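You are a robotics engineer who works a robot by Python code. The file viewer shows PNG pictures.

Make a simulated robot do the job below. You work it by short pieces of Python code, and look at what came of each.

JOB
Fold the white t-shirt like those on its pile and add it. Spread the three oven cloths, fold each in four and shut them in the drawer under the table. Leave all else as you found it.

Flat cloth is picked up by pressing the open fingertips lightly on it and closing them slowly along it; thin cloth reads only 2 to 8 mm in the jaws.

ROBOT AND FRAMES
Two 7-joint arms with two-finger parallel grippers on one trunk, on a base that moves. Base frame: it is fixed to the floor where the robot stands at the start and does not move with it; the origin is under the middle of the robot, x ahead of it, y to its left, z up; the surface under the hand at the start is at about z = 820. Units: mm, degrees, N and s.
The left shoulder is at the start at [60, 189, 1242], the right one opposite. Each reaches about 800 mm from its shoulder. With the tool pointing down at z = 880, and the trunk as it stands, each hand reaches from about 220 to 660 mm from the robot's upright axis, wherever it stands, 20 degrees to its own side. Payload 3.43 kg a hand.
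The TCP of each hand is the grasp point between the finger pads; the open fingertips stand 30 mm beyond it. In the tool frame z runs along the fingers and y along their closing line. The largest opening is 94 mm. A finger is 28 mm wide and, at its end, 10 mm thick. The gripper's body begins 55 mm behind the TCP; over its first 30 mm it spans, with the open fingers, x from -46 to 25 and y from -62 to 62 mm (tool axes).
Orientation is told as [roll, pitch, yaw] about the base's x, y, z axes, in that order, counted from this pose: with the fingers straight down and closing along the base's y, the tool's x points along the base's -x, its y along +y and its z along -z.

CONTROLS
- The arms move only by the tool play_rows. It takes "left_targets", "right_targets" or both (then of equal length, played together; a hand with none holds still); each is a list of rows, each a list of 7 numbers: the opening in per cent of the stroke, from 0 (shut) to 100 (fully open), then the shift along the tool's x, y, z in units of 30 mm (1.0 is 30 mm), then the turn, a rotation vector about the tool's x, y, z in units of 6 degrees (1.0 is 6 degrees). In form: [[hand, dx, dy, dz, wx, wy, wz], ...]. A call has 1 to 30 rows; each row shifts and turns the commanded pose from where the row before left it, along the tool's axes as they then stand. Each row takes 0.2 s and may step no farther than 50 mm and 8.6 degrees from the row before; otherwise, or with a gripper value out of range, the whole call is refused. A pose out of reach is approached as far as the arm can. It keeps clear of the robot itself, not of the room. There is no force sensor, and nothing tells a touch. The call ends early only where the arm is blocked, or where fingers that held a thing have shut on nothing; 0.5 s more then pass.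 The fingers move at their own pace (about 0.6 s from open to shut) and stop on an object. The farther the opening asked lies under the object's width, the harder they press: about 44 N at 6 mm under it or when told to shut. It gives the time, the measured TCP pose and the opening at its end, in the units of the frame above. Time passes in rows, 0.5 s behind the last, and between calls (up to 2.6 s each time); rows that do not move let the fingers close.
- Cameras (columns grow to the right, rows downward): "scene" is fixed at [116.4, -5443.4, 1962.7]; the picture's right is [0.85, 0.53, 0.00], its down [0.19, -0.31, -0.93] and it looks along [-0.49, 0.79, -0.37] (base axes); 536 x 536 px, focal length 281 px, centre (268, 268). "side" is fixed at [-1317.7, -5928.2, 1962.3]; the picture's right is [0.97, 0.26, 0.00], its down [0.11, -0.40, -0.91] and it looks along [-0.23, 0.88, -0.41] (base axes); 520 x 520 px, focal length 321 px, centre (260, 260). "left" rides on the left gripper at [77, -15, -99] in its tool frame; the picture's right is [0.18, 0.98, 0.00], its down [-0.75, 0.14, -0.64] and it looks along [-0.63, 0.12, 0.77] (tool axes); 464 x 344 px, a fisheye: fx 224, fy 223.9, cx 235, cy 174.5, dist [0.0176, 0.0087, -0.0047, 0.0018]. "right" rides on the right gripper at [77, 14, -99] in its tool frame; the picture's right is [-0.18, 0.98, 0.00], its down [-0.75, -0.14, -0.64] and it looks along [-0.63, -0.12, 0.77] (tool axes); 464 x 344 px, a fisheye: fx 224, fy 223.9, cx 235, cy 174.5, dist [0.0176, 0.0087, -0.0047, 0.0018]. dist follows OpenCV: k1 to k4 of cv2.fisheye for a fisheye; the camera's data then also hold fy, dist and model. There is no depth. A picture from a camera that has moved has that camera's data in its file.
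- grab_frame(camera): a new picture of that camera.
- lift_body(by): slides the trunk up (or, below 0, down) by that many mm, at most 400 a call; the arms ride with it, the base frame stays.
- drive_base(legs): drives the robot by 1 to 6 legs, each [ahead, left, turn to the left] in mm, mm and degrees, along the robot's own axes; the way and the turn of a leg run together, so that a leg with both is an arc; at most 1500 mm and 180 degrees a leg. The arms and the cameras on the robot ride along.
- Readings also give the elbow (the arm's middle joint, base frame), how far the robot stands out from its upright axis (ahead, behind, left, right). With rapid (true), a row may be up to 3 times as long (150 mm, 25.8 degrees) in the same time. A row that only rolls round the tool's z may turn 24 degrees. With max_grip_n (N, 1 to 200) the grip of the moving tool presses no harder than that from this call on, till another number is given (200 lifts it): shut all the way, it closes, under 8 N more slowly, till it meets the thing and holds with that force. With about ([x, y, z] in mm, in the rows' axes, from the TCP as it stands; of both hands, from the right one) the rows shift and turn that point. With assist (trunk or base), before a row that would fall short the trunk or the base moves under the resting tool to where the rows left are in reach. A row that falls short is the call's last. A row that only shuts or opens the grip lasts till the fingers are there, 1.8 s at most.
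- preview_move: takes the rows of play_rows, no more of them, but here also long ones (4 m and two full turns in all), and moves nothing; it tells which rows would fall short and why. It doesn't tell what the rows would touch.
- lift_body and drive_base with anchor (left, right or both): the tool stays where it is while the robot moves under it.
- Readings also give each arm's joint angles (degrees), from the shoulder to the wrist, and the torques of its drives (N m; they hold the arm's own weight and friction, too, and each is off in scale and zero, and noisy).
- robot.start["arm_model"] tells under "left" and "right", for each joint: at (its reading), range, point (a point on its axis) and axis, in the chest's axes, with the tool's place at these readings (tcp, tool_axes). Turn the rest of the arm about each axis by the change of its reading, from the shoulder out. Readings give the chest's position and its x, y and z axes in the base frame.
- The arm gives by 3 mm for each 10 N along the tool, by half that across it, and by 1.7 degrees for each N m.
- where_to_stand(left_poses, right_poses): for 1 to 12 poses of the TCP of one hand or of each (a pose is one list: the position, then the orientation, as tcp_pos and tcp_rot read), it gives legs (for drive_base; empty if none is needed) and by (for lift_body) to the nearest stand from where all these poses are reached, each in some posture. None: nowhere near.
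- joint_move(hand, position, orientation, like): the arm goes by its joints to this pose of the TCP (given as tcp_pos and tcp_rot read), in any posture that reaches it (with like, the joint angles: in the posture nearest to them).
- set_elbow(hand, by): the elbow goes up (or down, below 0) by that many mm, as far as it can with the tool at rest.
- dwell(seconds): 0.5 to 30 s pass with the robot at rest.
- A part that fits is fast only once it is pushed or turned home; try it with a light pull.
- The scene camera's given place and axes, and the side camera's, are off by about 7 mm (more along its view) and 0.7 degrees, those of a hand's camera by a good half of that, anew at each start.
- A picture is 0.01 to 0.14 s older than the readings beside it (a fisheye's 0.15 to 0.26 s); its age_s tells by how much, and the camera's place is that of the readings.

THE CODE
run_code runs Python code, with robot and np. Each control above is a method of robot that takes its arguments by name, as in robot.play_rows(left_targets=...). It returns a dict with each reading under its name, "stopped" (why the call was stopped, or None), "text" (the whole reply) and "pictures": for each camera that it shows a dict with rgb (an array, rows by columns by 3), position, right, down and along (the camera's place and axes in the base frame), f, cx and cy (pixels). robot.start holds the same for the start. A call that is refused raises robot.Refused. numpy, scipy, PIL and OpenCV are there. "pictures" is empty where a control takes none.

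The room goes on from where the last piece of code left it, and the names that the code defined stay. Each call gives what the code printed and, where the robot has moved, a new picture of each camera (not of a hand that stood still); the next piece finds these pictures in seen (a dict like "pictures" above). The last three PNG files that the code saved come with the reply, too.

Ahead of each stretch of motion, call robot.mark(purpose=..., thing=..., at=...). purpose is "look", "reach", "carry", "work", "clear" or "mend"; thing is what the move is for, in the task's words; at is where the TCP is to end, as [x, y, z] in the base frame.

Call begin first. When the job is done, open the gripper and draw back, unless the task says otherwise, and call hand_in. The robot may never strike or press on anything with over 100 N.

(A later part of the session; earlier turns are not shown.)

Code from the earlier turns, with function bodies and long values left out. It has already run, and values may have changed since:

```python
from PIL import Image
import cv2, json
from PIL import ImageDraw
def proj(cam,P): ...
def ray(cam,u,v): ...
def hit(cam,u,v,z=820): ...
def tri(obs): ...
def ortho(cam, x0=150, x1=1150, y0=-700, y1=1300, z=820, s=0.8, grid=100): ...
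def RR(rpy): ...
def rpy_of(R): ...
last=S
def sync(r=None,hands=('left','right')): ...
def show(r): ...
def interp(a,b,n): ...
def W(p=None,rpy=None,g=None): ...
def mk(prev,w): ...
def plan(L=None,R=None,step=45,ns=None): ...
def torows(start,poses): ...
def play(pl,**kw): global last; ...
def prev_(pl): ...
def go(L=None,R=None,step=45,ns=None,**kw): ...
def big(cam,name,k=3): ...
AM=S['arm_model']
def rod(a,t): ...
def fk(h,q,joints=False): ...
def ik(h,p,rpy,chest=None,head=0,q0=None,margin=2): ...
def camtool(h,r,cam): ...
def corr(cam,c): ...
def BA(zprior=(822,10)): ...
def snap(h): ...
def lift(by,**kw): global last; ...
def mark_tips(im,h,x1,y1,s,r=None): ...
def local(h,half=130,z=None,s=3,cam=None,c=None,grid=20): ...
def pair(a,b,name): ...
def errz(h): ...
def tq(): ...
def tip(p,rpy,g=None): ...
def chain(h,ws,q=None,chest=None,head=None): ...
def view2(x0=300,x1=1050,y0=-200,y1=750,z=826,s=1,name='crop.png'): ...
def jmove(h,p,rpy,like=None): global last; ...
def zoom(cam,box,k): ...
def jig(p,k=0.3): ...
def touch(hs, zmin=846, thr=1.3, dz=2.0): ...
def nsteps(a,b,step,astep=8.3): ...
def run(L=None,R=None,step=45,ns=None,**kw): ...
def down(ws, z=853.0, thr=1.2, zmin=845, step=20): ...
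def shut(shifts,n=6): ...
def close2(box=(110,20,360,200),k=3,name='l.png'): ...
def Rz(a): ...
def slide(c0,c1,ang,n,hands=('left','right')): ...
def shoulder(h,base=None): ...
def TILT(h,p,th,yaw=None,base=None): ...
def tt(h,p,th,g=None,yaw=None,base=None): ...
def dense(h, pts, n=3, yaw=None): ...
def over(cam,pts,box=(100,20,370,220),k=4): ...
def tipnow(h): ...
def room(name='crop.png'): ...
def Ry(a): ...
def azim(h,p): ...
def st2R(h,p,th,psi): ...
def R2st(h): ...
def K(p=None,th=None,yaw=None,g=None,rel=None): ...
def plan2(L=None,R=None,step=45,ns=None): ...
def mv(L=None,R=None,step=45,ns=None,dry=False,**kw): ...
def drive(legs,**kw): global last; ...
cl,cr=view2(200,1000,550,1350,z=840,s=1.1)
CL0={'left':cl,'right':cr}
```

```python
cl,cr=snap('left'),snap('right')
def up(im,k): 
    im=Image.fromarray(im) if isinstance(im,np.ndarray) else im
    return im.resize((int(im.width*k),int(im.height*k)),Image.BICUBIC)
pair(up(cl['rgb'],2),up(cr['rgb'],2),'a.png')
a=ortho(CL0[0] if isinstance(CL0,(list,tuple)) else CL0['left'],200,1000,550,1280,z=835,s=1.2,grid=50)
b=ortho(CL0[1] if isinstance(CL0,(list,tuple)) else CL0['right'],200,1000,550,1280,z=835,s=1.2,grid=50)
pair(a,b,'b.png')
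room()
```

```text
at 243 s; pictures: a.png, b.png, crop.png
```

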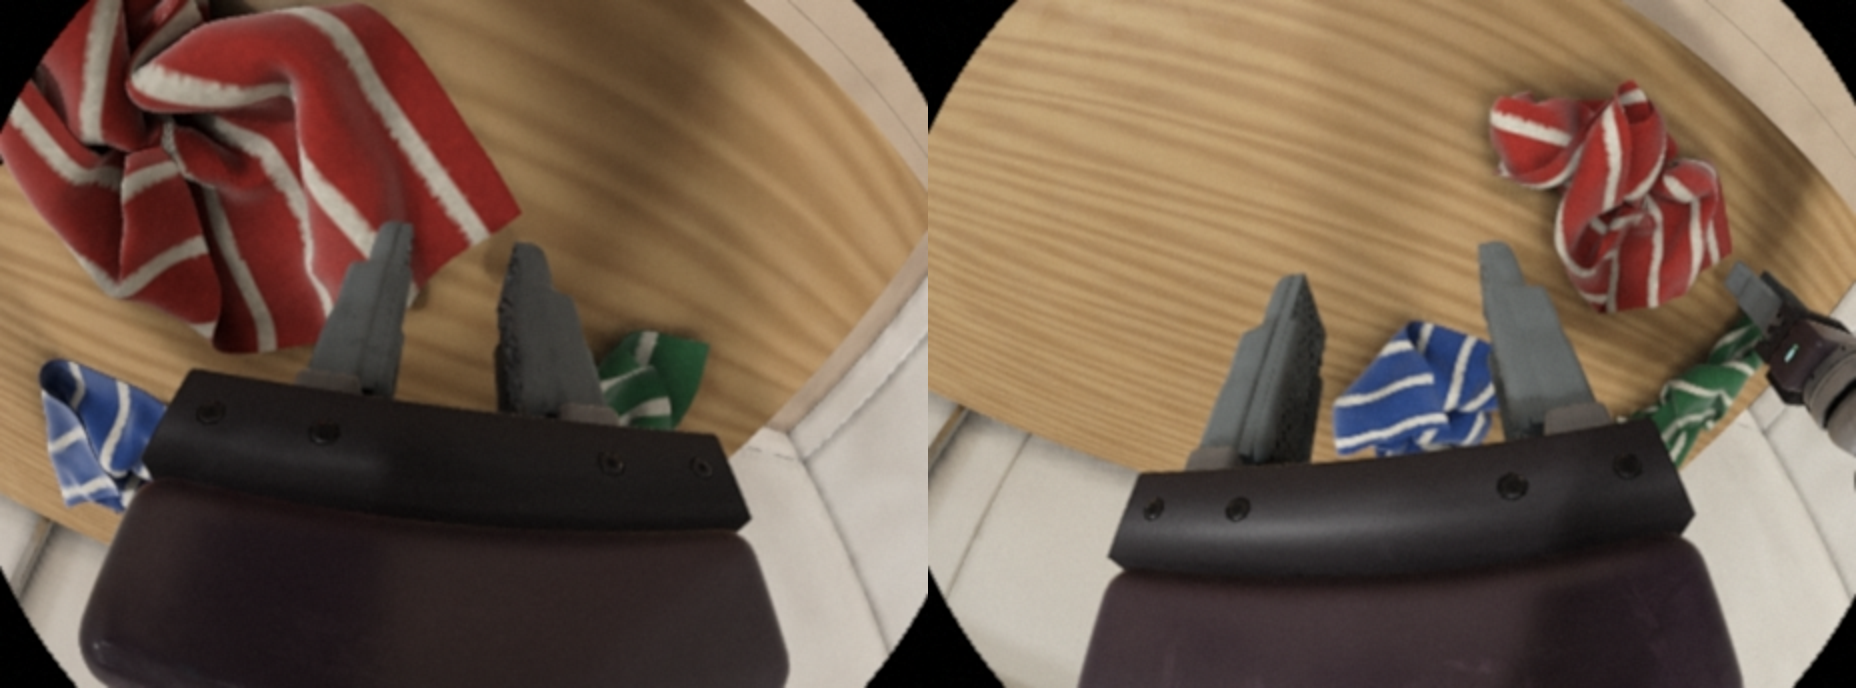

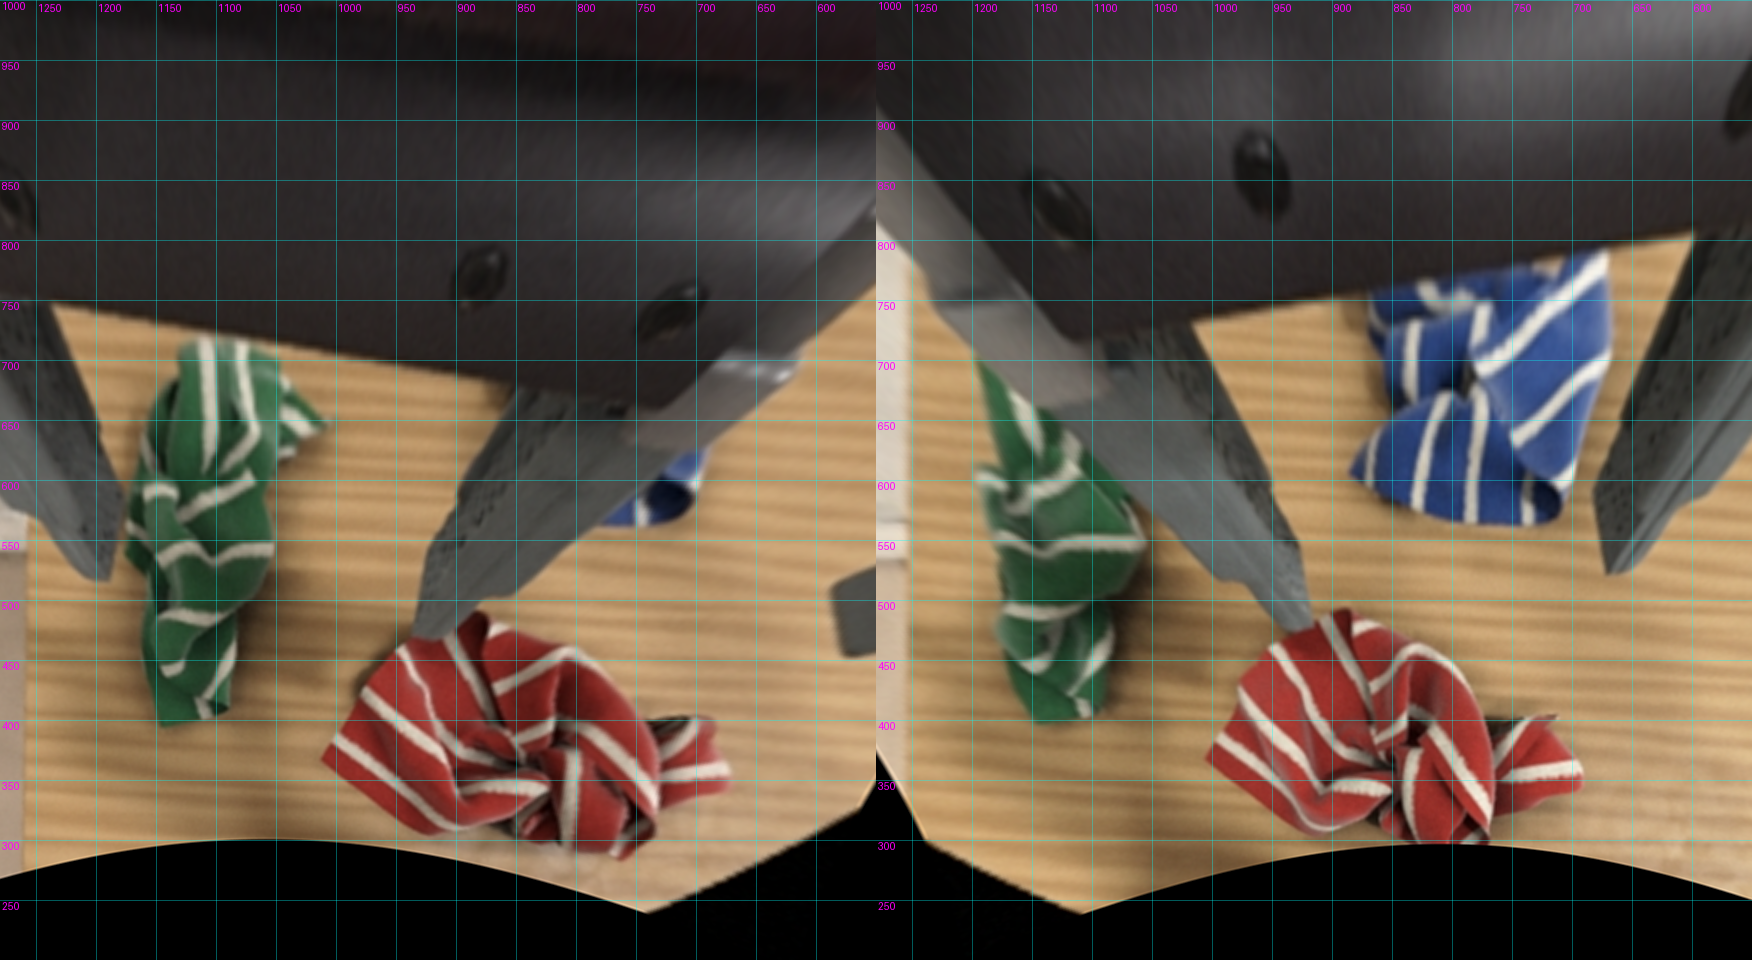

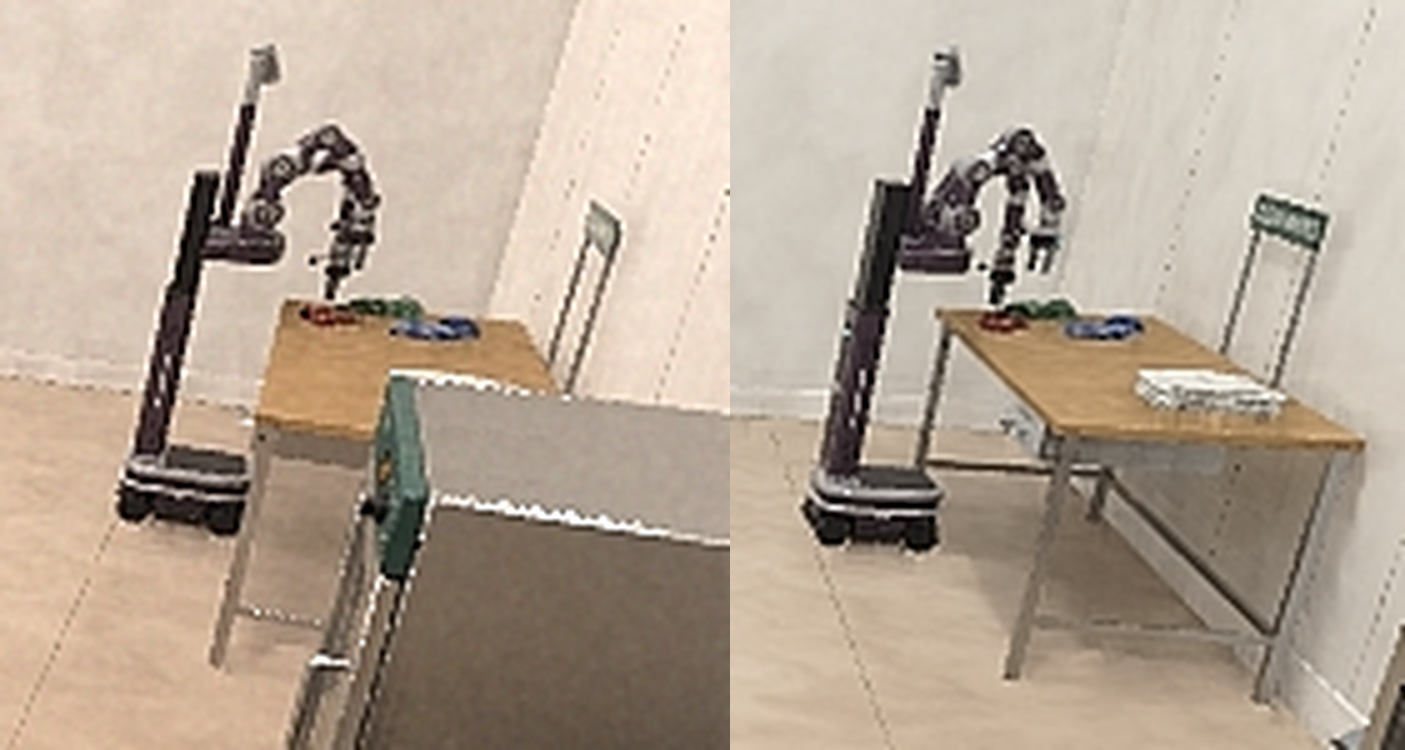

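```python
print(tri([(cl,260.3,106),(cr,402,126)]))
robot.mark(purpose='reach',thing='red oven cloth',at=[371,979,852])
down({'left':((371,980),[0,0,8],34)},z=852.5,thr=2.0)
im1=local('left',half=90,z=826,s=4)
shut({'left':[2,-12]})
im2=local('left',half=90,z=826,s=4)
pair(im1,im2,'a.png')
```

```text
(array([ 367.2909261 , 1009.90938323,  821.6946326 ]), [np.float64(0.9255639609305572), np.float64(0.9255639609305464)])
t 244.9 stopped None base [32.0, 759.8, 1.8] trunk [-809.0, 181.0]
  left [371.1, 980.5, 853.4] [0.0, 0.0, 7.9] gap 32.0 err [0.1 0.5 0.9] q [4.3, 35.7, 53.7, 90.6, -2.0, -0.1, 3.9]
  right [399.9, 640.2, 1089.9] [-0.1, -0.1, 29.7] gap 56.0 err [-0.1  0.2 -0.1] q [-10.8, 4.8, 29.6, 112.4, -0.1, 33.0, -17.1]
t 245.5 stopped None base [32.0, 759.8, 1.8] trunk [-805.0, 185.0]
  left [371.3, 980.3, 853.2] [0.0, 0.0, 8.0] gap 32.1 err [0.3 0.3 3.2] q [4.2, 37.6, 50.7, 92.6, -0.7, -0.9, 2.8]
  right [399.9, 640.5, 1090.1] [-0.1, -0.1, 29.7] gap 56.0 err [-0.1  0.5  0.1] q [-10.8, 4.4, 30.5, 111.7, -0.1, 33.2, -17.1]
t 247.0 stopped None base [32.0, 759.8, 1.8] trunk [-805.0, 185.0]
  left [373.9, 968.8, 853.4] [0.0, 0.0, 8.2] gap 2.1 err [0.9 0.8 3.7] q [1.8, 37.8, 50.3, 92.7, -0.9, -0.9, 5.5]
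  right [399.9, 640.6, 1090.0] [-0.1, -0.1, 29.7] gap 56.0 err [-0.1  0.6  0. ] q [-10.8, 4.4, 30.5, 111.8, -0.1, 33.2, -17.1]
at 247 s; pictures: scene, left, side, a.png
```

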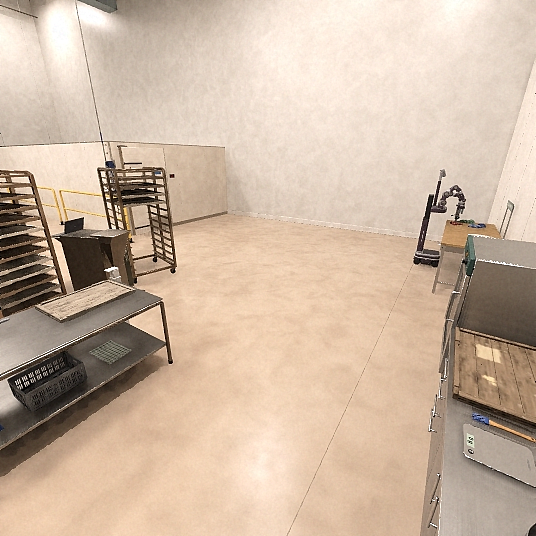

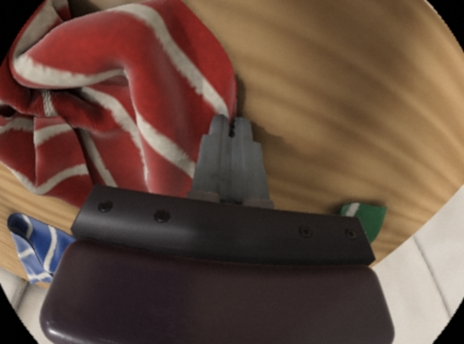

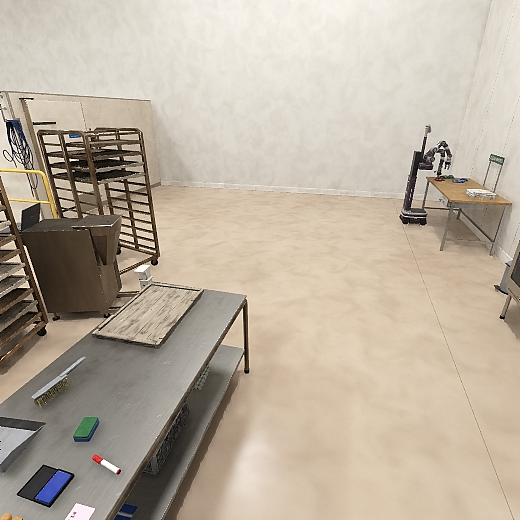

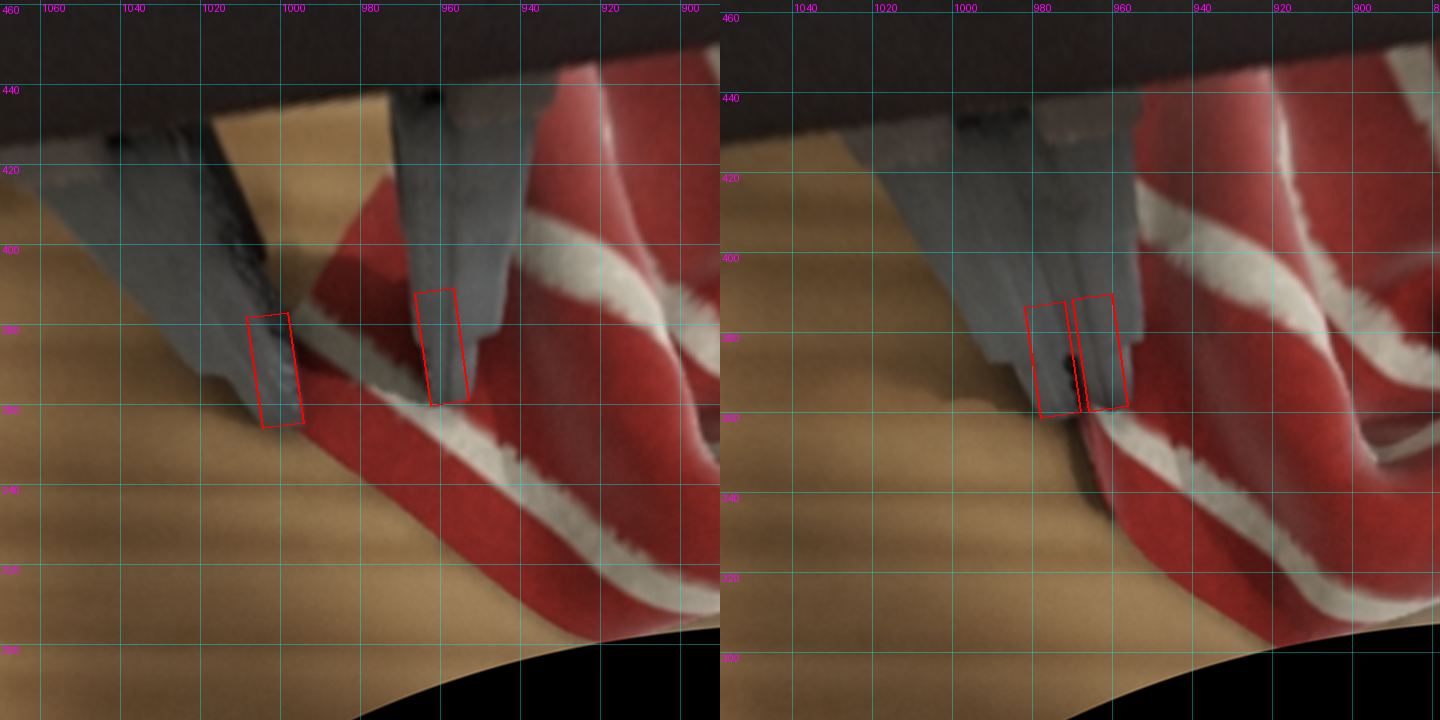

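```python
print(AM['left']['range'],AM['right']['range'])
print(np.round(AM['left']['point']),AM['left']['tcp'])
def B2W(p):
    x,y,a=last['robot x, y, heading'];return Rz(a)@np.array(p,float)+[x,y,0]
hd=last['robot x, y, heading'][2]
for h,p,th,rel in [('left',(600,50,1400),80,-90),('left',(600,50,1400),70,-90),('left',(560,30,1400),80,-90),('right',(420,-130,1100),70,90),('right',(420,-130,1080),60,90),('right',(400,-150,1080),75,90),('right',(600,50,1030),90,90),('right',(600,50,1030),75,90)]:
    P=B2W(p);Rm=st2R(h,P,th,azim(h,P)+rel);print(h,p,th,ik(h,P-30*Rm[:,2],Rm,head=hd))
```

```text
[[-129.0, 129.0], [-18.0, 155.0], [-26.0, 95.0], [2.0, 147.0], [-164.0, 164.0], [-115.0, 55.0], [-172.0, 172.0]] [[-129.0, 129.0], [-18.0, 155.0], [-26.0, 95.0], [2.0, 147.0], [-164.0, 164.0], [-115.0, 55.0], [-172.0, 172.0]]
[[  58.  187.  -99.]
 [  58.  187.    1.]
 [ 131.  231.  135.]
 [ 261.  310.  192.]
 [ 314.  343.  122.]
 [ 367.  375.  -51.]
 [ 367.  376. -121.]] [368.5, 376.4, -255.9]
left (600, 50, 1400) 80 (0.0, array([-14.,   0.,  14., 104.,  -1., -18., -89.]))
left (600, 50, 1400) 70 (0.0, array([-14.,   3.,   8.,  99., -45.,  -0., -45.]))
left (560, 30, 1400) 80 (0.0, array([-17.,  -6.,  15., 111.,  -1., -19., -89.]))
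right (420, -130, 1100) 70 (0.0, array([-10., -10.,  65., 127.,   0., -73., -90.]))
right (420, -130, 1080) 60 (0.0, array([-10.,  -7.,  57., 130.,   0., -59., -90.]))
right (400, -150, 1080) 75 (0.0, array([ -7.,  -8.,  78., 122.,   1., -87., -90.]))
right (600, 50, 1030) 90 (0.0, array([-24.,  50.,  44.,  77.,   0., -80., -90.]))
right (600, 50, 1030) 75 (0.0, array([-24.,  40.,  42.,  84.,   0., -60., -90.]))
at 247 s; pictures: none, as the robot has not moved
```

```python
PL=B2W((590,50,1410));PR=B2W((410,-135,1100))
L=[K((378,945,890),0,yaw=5),K((400,890,1080),20,rel=-20),K((455,860,1330),60,rel=-65),K((520,845,1410),75,rel=-85),K(PL,80,rel=-90)]
R=[K((400,636,1062),3,yaw=35),K((405,625,1070),18,rel=50,g=70),K((425,625,1090),48,rel=75,g=90),K((438,630,1098),63,rel=86,g=100),K(PR,72,rel=90,g=100)]
robot.mark(purpose='work',thing='red oven cloth',at=[float(v) for v in PL])
mv(L=L,R=R,step=[35,45,45,40,30])
cl,cr=snap('left'),snap('right')
pair(up(cl['rgb'],2),up(cr['rgb'],2),'a.png');room()
```

```text
24 rows: every row is in reach
t 253.0 stopped None base [32.0, 759.8, 1.8] trunk [-805.0, 185.0]
  left [592.2, 836.6, 1414.5] [79.9, 0.0, -102.8] gap 2.2 err [ 0.9  1.7 -0.7] q [-14.4, 4.9, -0.4, 113.4, -0.7, -17.9, -89.4]
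  right [419.2, 632.4, 1108.7] [-71.9, 0.0, 100.3] gap 92.0 err [ 1.2 -0.1 -0.6] q [-9.1, -3.2, 61.6, 131.7, 0.5, -82.0, -89.9]
at 255 s; pictures: scene, right, left, side, a.png, crop.png
```

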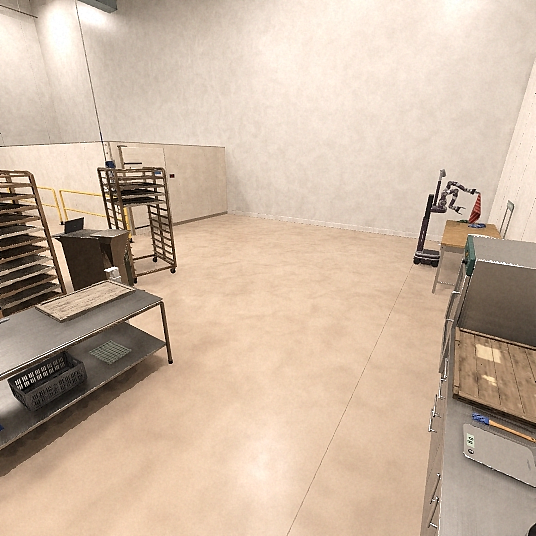

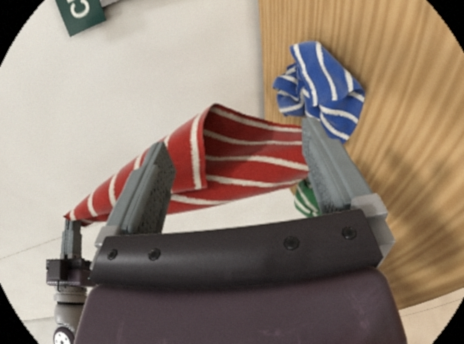

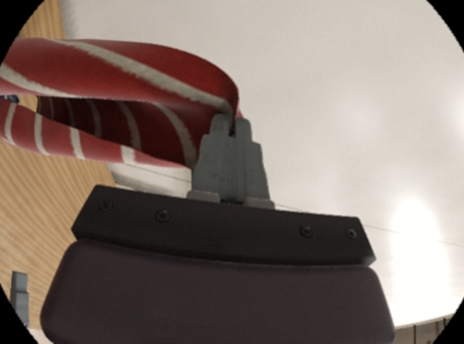

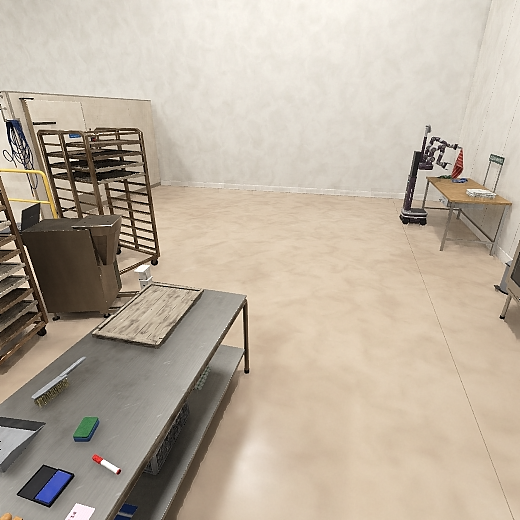

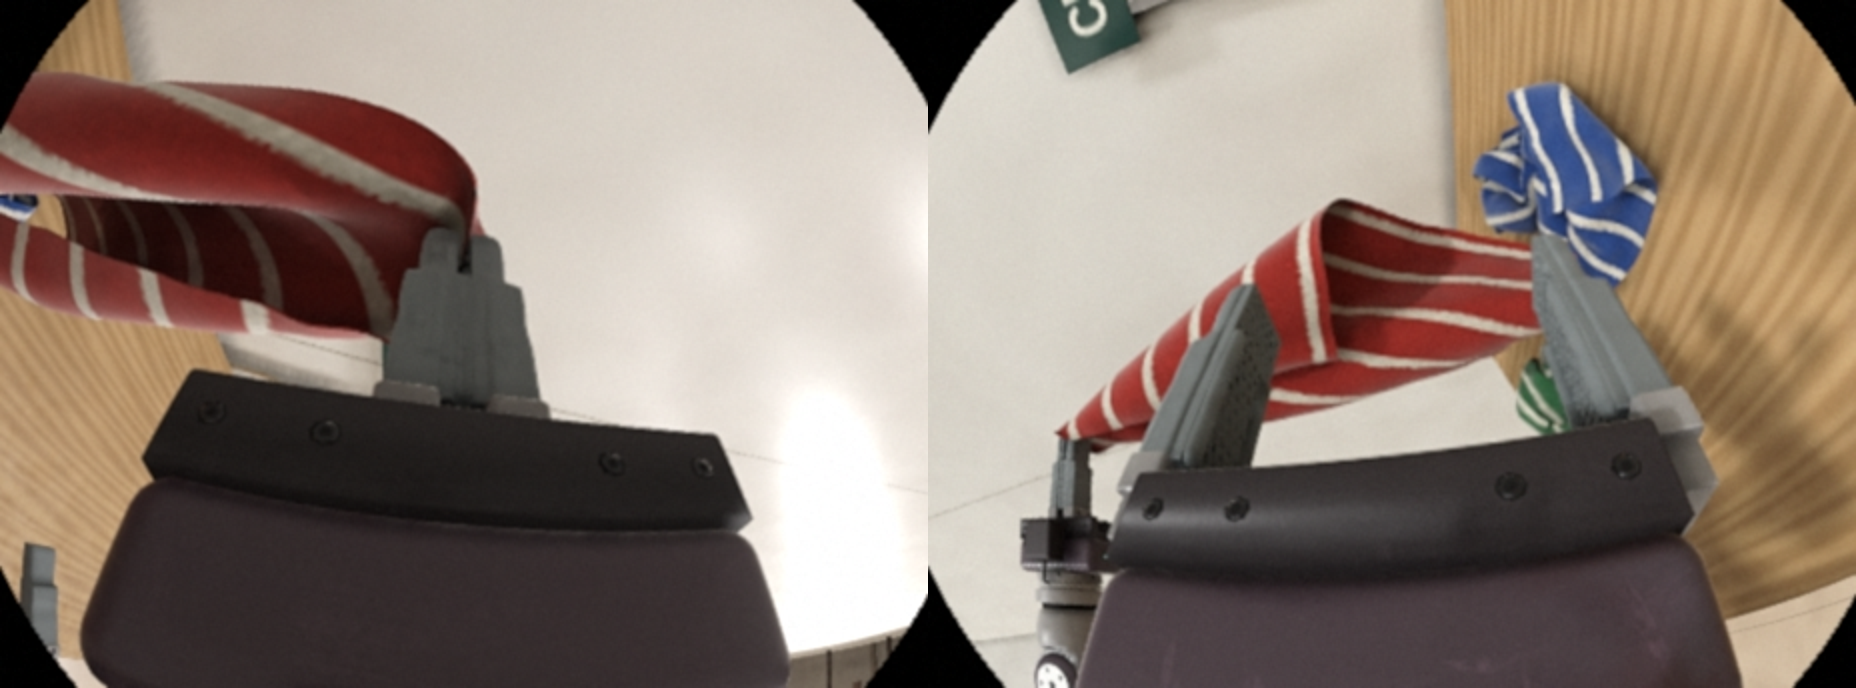

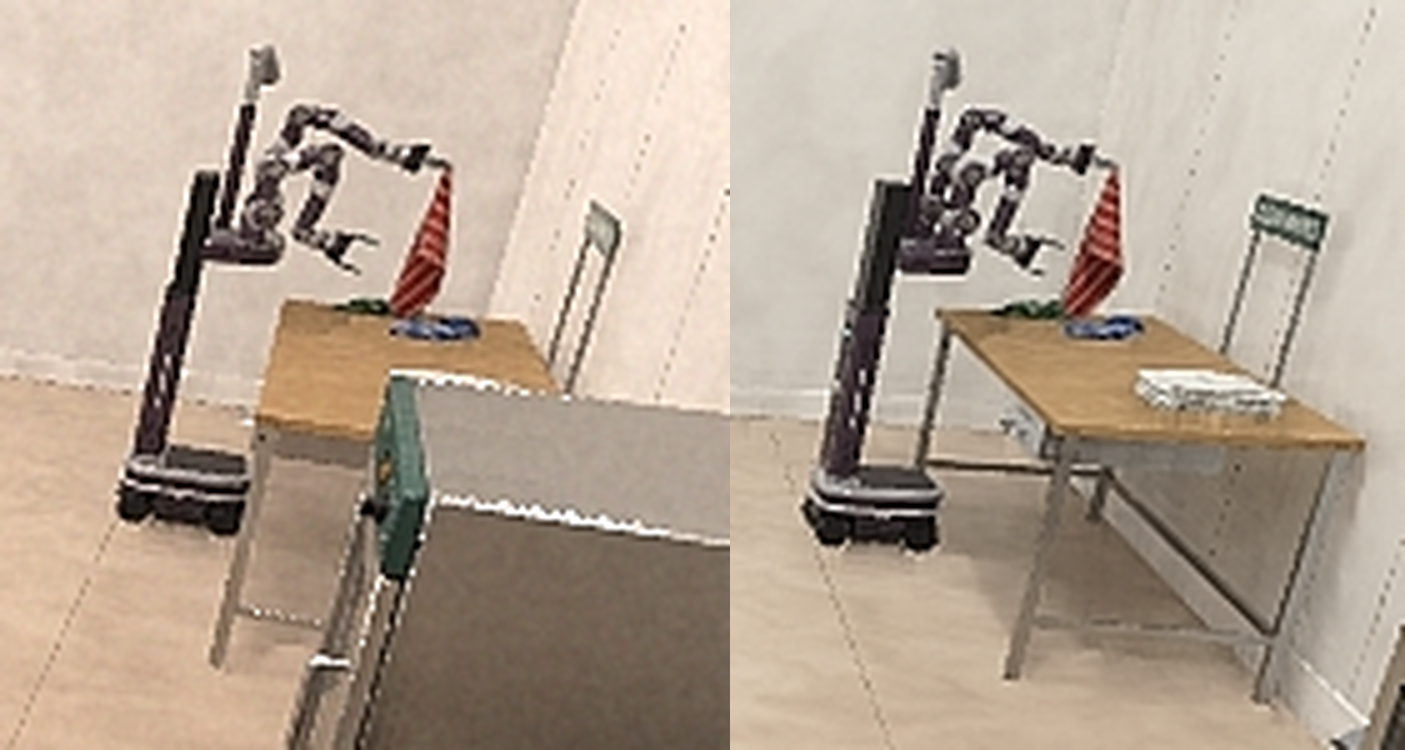

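```python
def vview(cam,target,f=500,W_=700,H_=900,upv=(0,0,1)):
    a=np.array(target,float)-cam['position'];a/=np.linalg.norm(a)
    r=np.cross(a,upv);r/=np.linalg.norm(r);d=np.cross(a,r)
    U,V=np.meshgrid(np.arange(W_)+.5-W_/2,np.arange(H_)+.5-H_/2)
    P=cam['position']+ (a[None,None]*f+U[...,None]*r+V[...,None]*d)
    uv=proj(cam,P).astype(np.float32)
    im=Image.fromarray(cv2.remap(cam['rgb'],uv[...,0]-.5,uv[...,1]-.5,cv2.INTER_CUBIC))
    vc=dict(position=cam['position'],right=r,down=d,along=a,f=f,cx=W_/2,cy=H_/2,rgb=np.array(im))
    return vc
cl,cr=snap('left'),snap('right')
print(cl['position'],cr['position'])
vl=vview(cl,(620,830,1200),f=400,upv=(1,0,0));vr=vview(cr,(610,830,1100),f=550)
pair(Image.fromarray(vl['rgb']),Image.fromarray(vr['rgb']),'a.png');room()
```

```text
[ 510.11805928  932.33851556 1421.41072837] [ 338.69549786  538.04963771 1124.41953425]
at 260 s; pictures: a.png, crop.png
```

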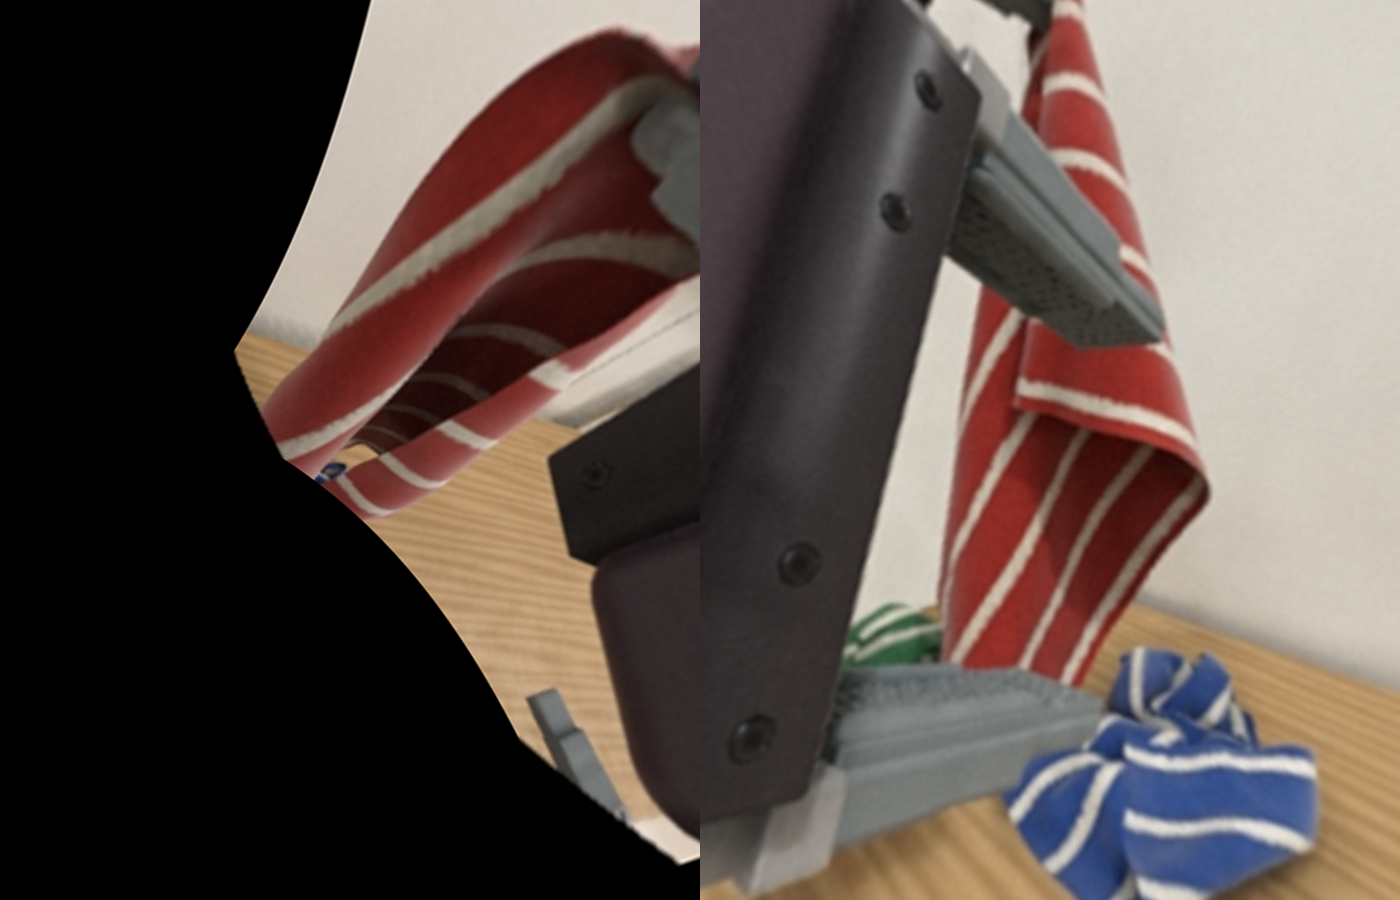

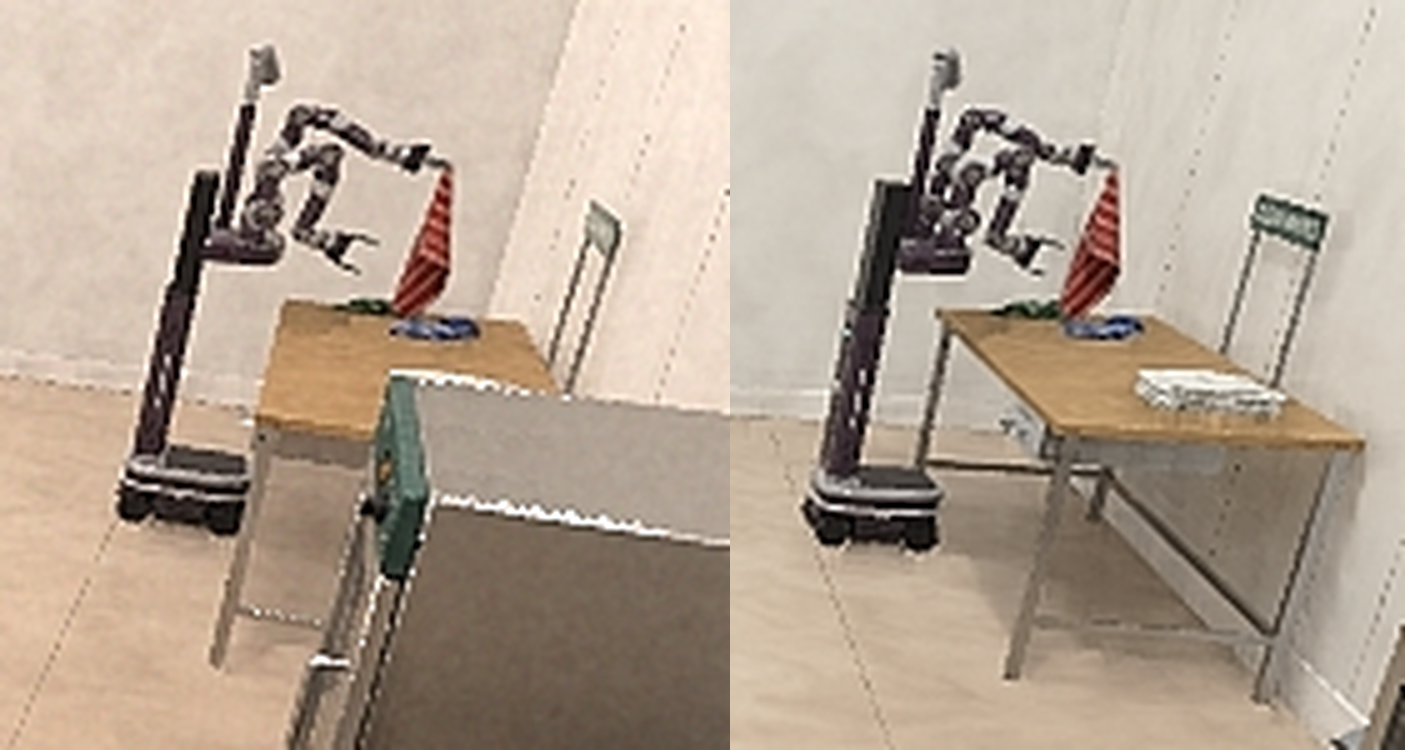

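```python
Lp=[(560,390),(490,447),(432,487),(378,516)]
Rp=[(358,8),(342,83),(350,155),(318,388),(315,407)]
for l in Lp:
    for r in Rp:
        p,e=tri([(vl,*l),(vr,*r)]);print(l,r,np.round(p),round(e[0],1))
# epipolar lines of left points in right view
im=Image.fromarray(vr['rgb']);d=ImageDraw.Draw(im)
for l in Lp:
    pts=[tuple(proj(vr,vl['position']+s*ray(vl,*l))) for s in(100,500)];d.line(pts,fill='yellow')
im2=Image.fromarray(vl['rgb']);d=ImageDraw.Draw(im2)
for r in Rp:
    pts=[tuple(proj(vl,vr['position']+s*ray(vr,*r))) for s in(250,550)];d.line(pts,fill='yellow')
pair(im2,im,'a.png')
```

```text
(560, 390) (358, 8) [ 584.  804. 1358.] 18.8
(560, 390) (342, 83) [ 588.  814. 1342.] 0.9
(560, 390) (350, 155) [ 599.  807. 1316.] 19.0
(560, 390) (318, 388) [ 598.  782. 1222.] 90.9
(560, 390) (315, 407) [ 596.  777. 1214.] 96.6
(490, 447) (358, 8) [ 573.  805. 1342.] 31.4
(490, 447) (342, 83) [ 578.  813. 1323.] 13.0
(490, 447) (350, 155) [ 587.  804. 1294.] 2.2
(490, 447) (318, 388) [ 590.  775. 1191.] 65.3
(490, 447) (315, 407) [ 589.  771. 1183.] 70.3
(432, 487) (358, 8) [ 564.  814. 1335.] 43.1
(432, 487) (342, 83) [ 569.  819. 1313.] 26.2
(432, 487) (350, 155) [ 578.  809. 1280.] 13.8
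(432, 487) (318, 388) [ 582.  782. 1168.] 41.1
(432, 487) (315, 407) [ 581.  779. 1159.] 45.6
(378, 516) (358, 8) [ 560.  828. 1338.] 53.5
(378, 516) (342, 83) [ 564.  832. 1312.] 38.1
(378, 516) (350, 155) [ 571.  822. 1275.] 28.4
(378, 516) (318, 388) [ 576.  800. 1152.] 19.0
(378, 516) (315, 407) [ 576.  797. 1142.] 22.9
at 260 s; pictures: a.png
```

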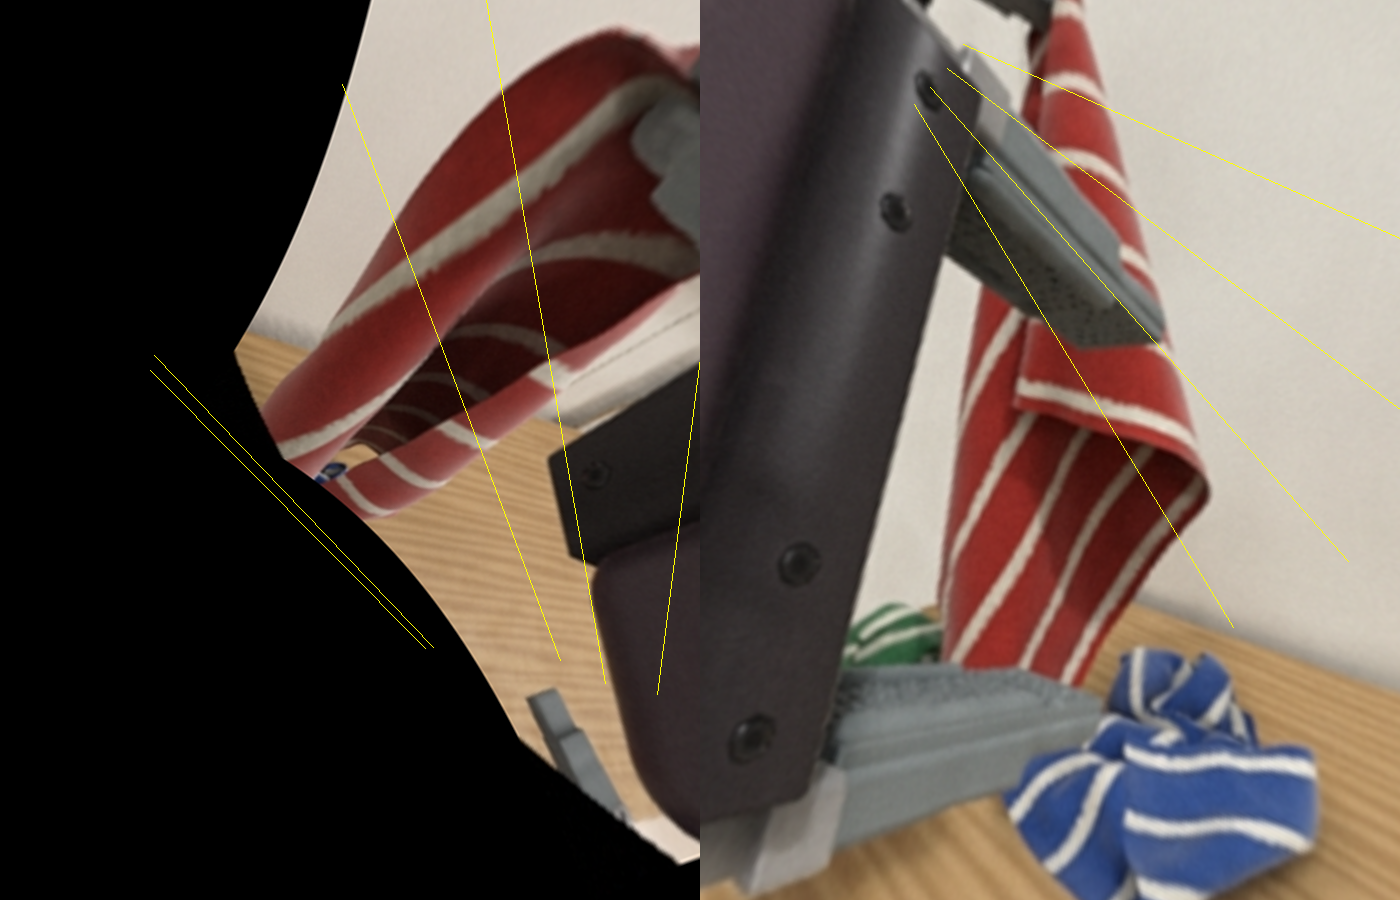

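```python
V1=vr
robot.mark(purpose='reach',thing='red oven cloth',at=[560,780,1150])
mv(R=[K((465,735,1148),80,rel=0,g=65)],step=35)
cl,cr=snap('left'),snap('right')
vr=vview(cr,(570,780,1170),f=450)
pair(up(cr['rgb'],2),Image.fromarray(vr['rgb']),'a.png')
```

```text
11 rows: every row is in reach
t 263.1 stopped None base [32.0, 759.8, 1.8] trunk [-813.0, 177.0]
  left [592.2, 836.6, 1414.3] [79.9, 0.0, -102.8] gap 2.2 err [ 0.9  1.7 -0.9] q [-14.4, 5.3, -0.1, 114.3, -0.6, -19.5, -89.5]
  right [438.5, 723.5, 1152.7] [0.0, -80.1, 23.8] gap 61.0 err [ 0.5  0.4 -0.5] q [-22.2, -3.1, 59.0, 125.6, 0.2, -81.7, 0.0]
at 263 s; pictures: scene, right, side, a.png
```

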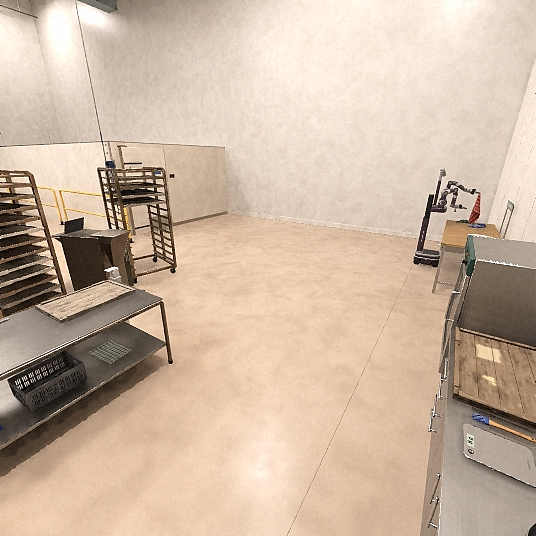

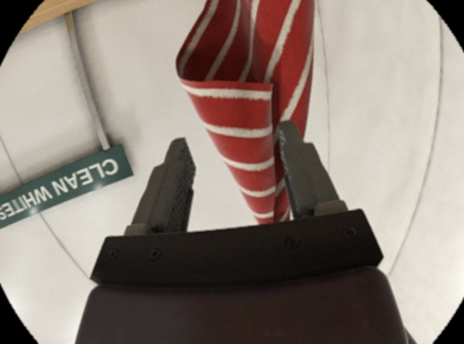

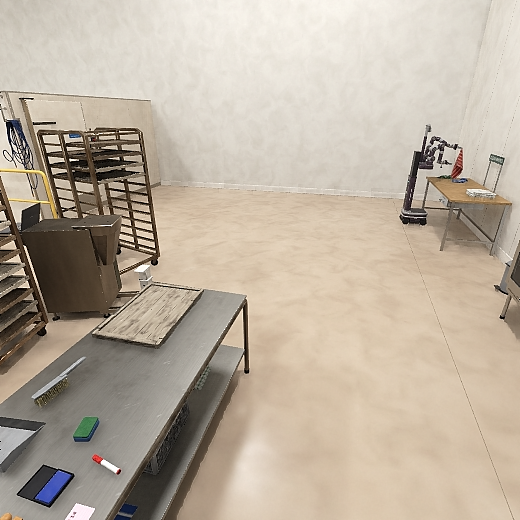

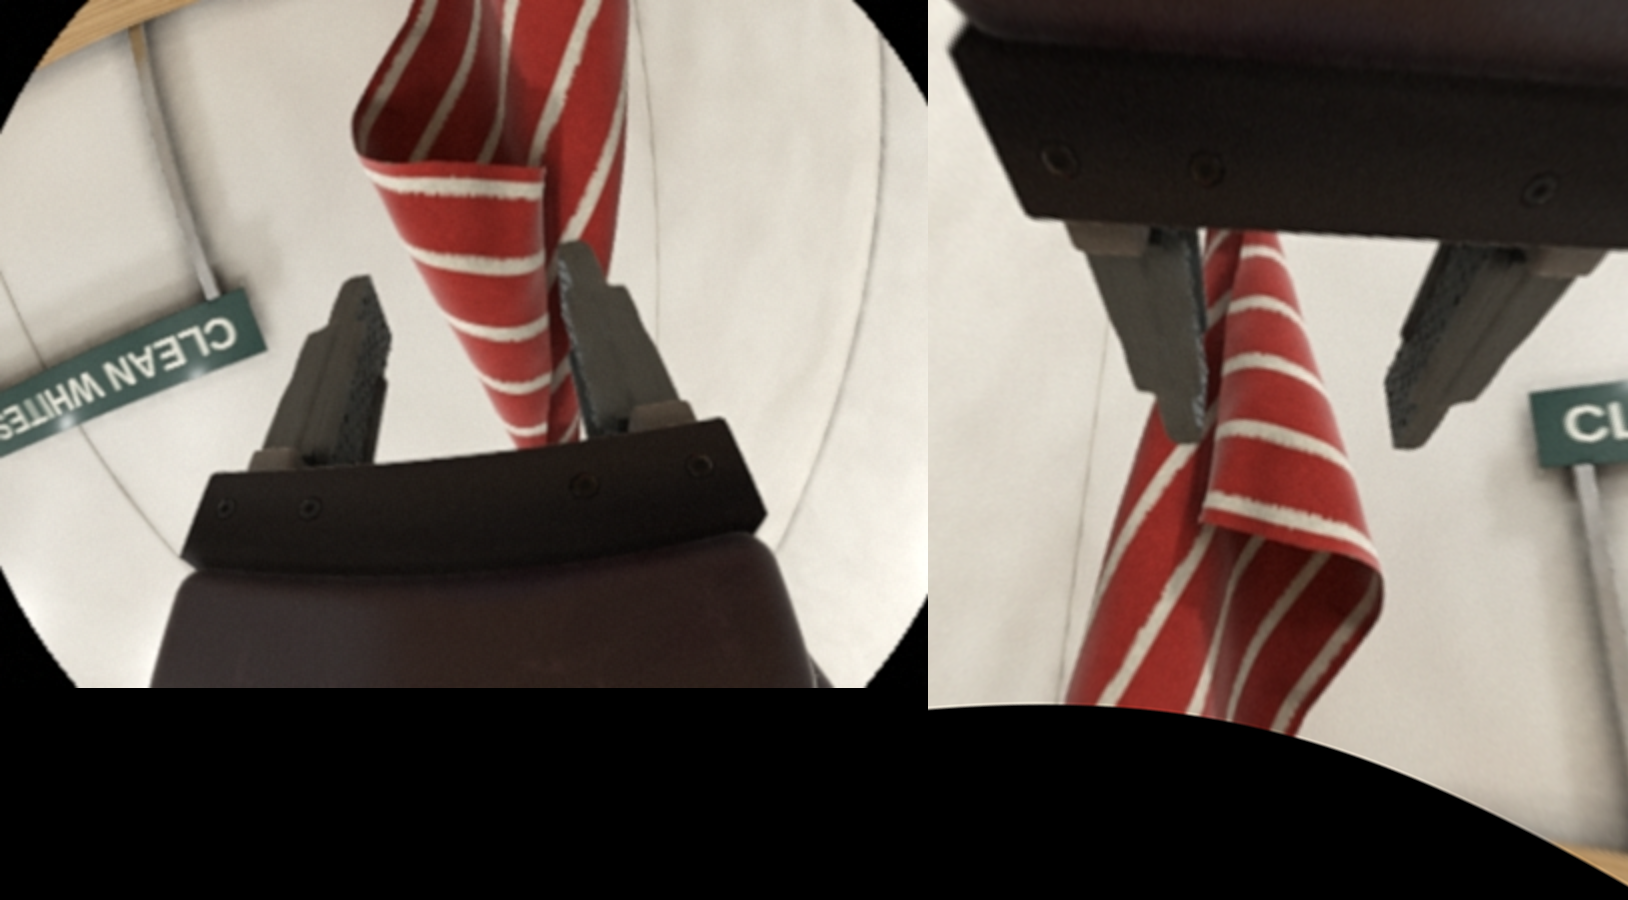

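```python
def curve3(cA,ptsA,cB,polyB):
    # for each point of A find the place on B's polyline that fits best
    polyB=np.array(polyB,float);dn=np.concatenate([np.linspace(a,b,40) for a,b in zip(polyB[:-1],polyB[1:])]);out=[]
    for a in ptsA:
        rs=[tri([(cA,*a),(cB,*b)]) for b in dn];i=int(np.argmin([r[1][0] for r in rs]));out.append(rs[i][0]);print(a,np.round(dn[i]),np.round(rs[i][0]),round(rs[i][1][0],1))
    return out
print(tri([(V1,315,407),(vr,274,520)]),tri([(V1,319,387),(vr,279,499)]))
curve3(vr,[(310,530),(350,541),(400,553),(440,565),(455,590)],V1,[(315,407),(350,418),(400,430),(450,443),(490,458),(508,480),(510,497)])
# far side of the tube: stripes behind the flap
curve3(vr,[(255,455),(225,490),(195,540)],V1,[(322,315),(300,345),(275,385),(262,425)])
curve3(vr,[(270,545),(245,590),(215,645),(185,700)],V1,[(330,415),(305,460),(275,515),(250,575),(243,610)])
pair(Image.fromarray(V1['rgb']).crop((200,250,600,750)).resize((800,1000),Image.BICUBIC),Image.fromarray(vr['rgb']).crop((120,250,520,750)).resize((800,1000),Image.BICUBIC),'a.png')
```

```text
(array([ 579.6844743 ,  833.40412098, 1131.87463441]), [np.float64(1.1209321613819587), np.float64(1.1209321613821444)]) (array([ 582.1389216 ,  831.97517963, 1145.54126495]), [np.float64(1.0364125385465424), np.float64(1.0364125385466343)])
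(310, 530) [338. 414.] [ 580.  809. 1126.] 0.0
(350, 541) [374. 424.] [ 593.  788. 1120.] 0.1
(400, 553) [419. 435.] [ 604.  760. 1113.] 0.0
(440, 565) [459. 446.] [ 616.  739. 1106.] 0.0
(455, 590) [497. 466.] [ 654.  735. 1092.] 0.1
(255, 455) [304. 340.] [ 589.  856. 1180.] 0.1
(225, 490) [281. 375.] [ 580.  872. 1155.] 0.1
(195, 540) [264. 419.] [ 575.  889. 1122.] 0.1
(270, 545) [326. 422.] [ 604.  850. 1120.] 0.1
(245, 590) [304. 461.] [ 589.  857. 1091.] 0.1
(215, 645) [281. 504.] [ 574.  866. 1061.] 0.1
(185, 700) [265. 540.] [ 568.  878. 1032.] 0.2
at 263 s; pictures: a.png
```

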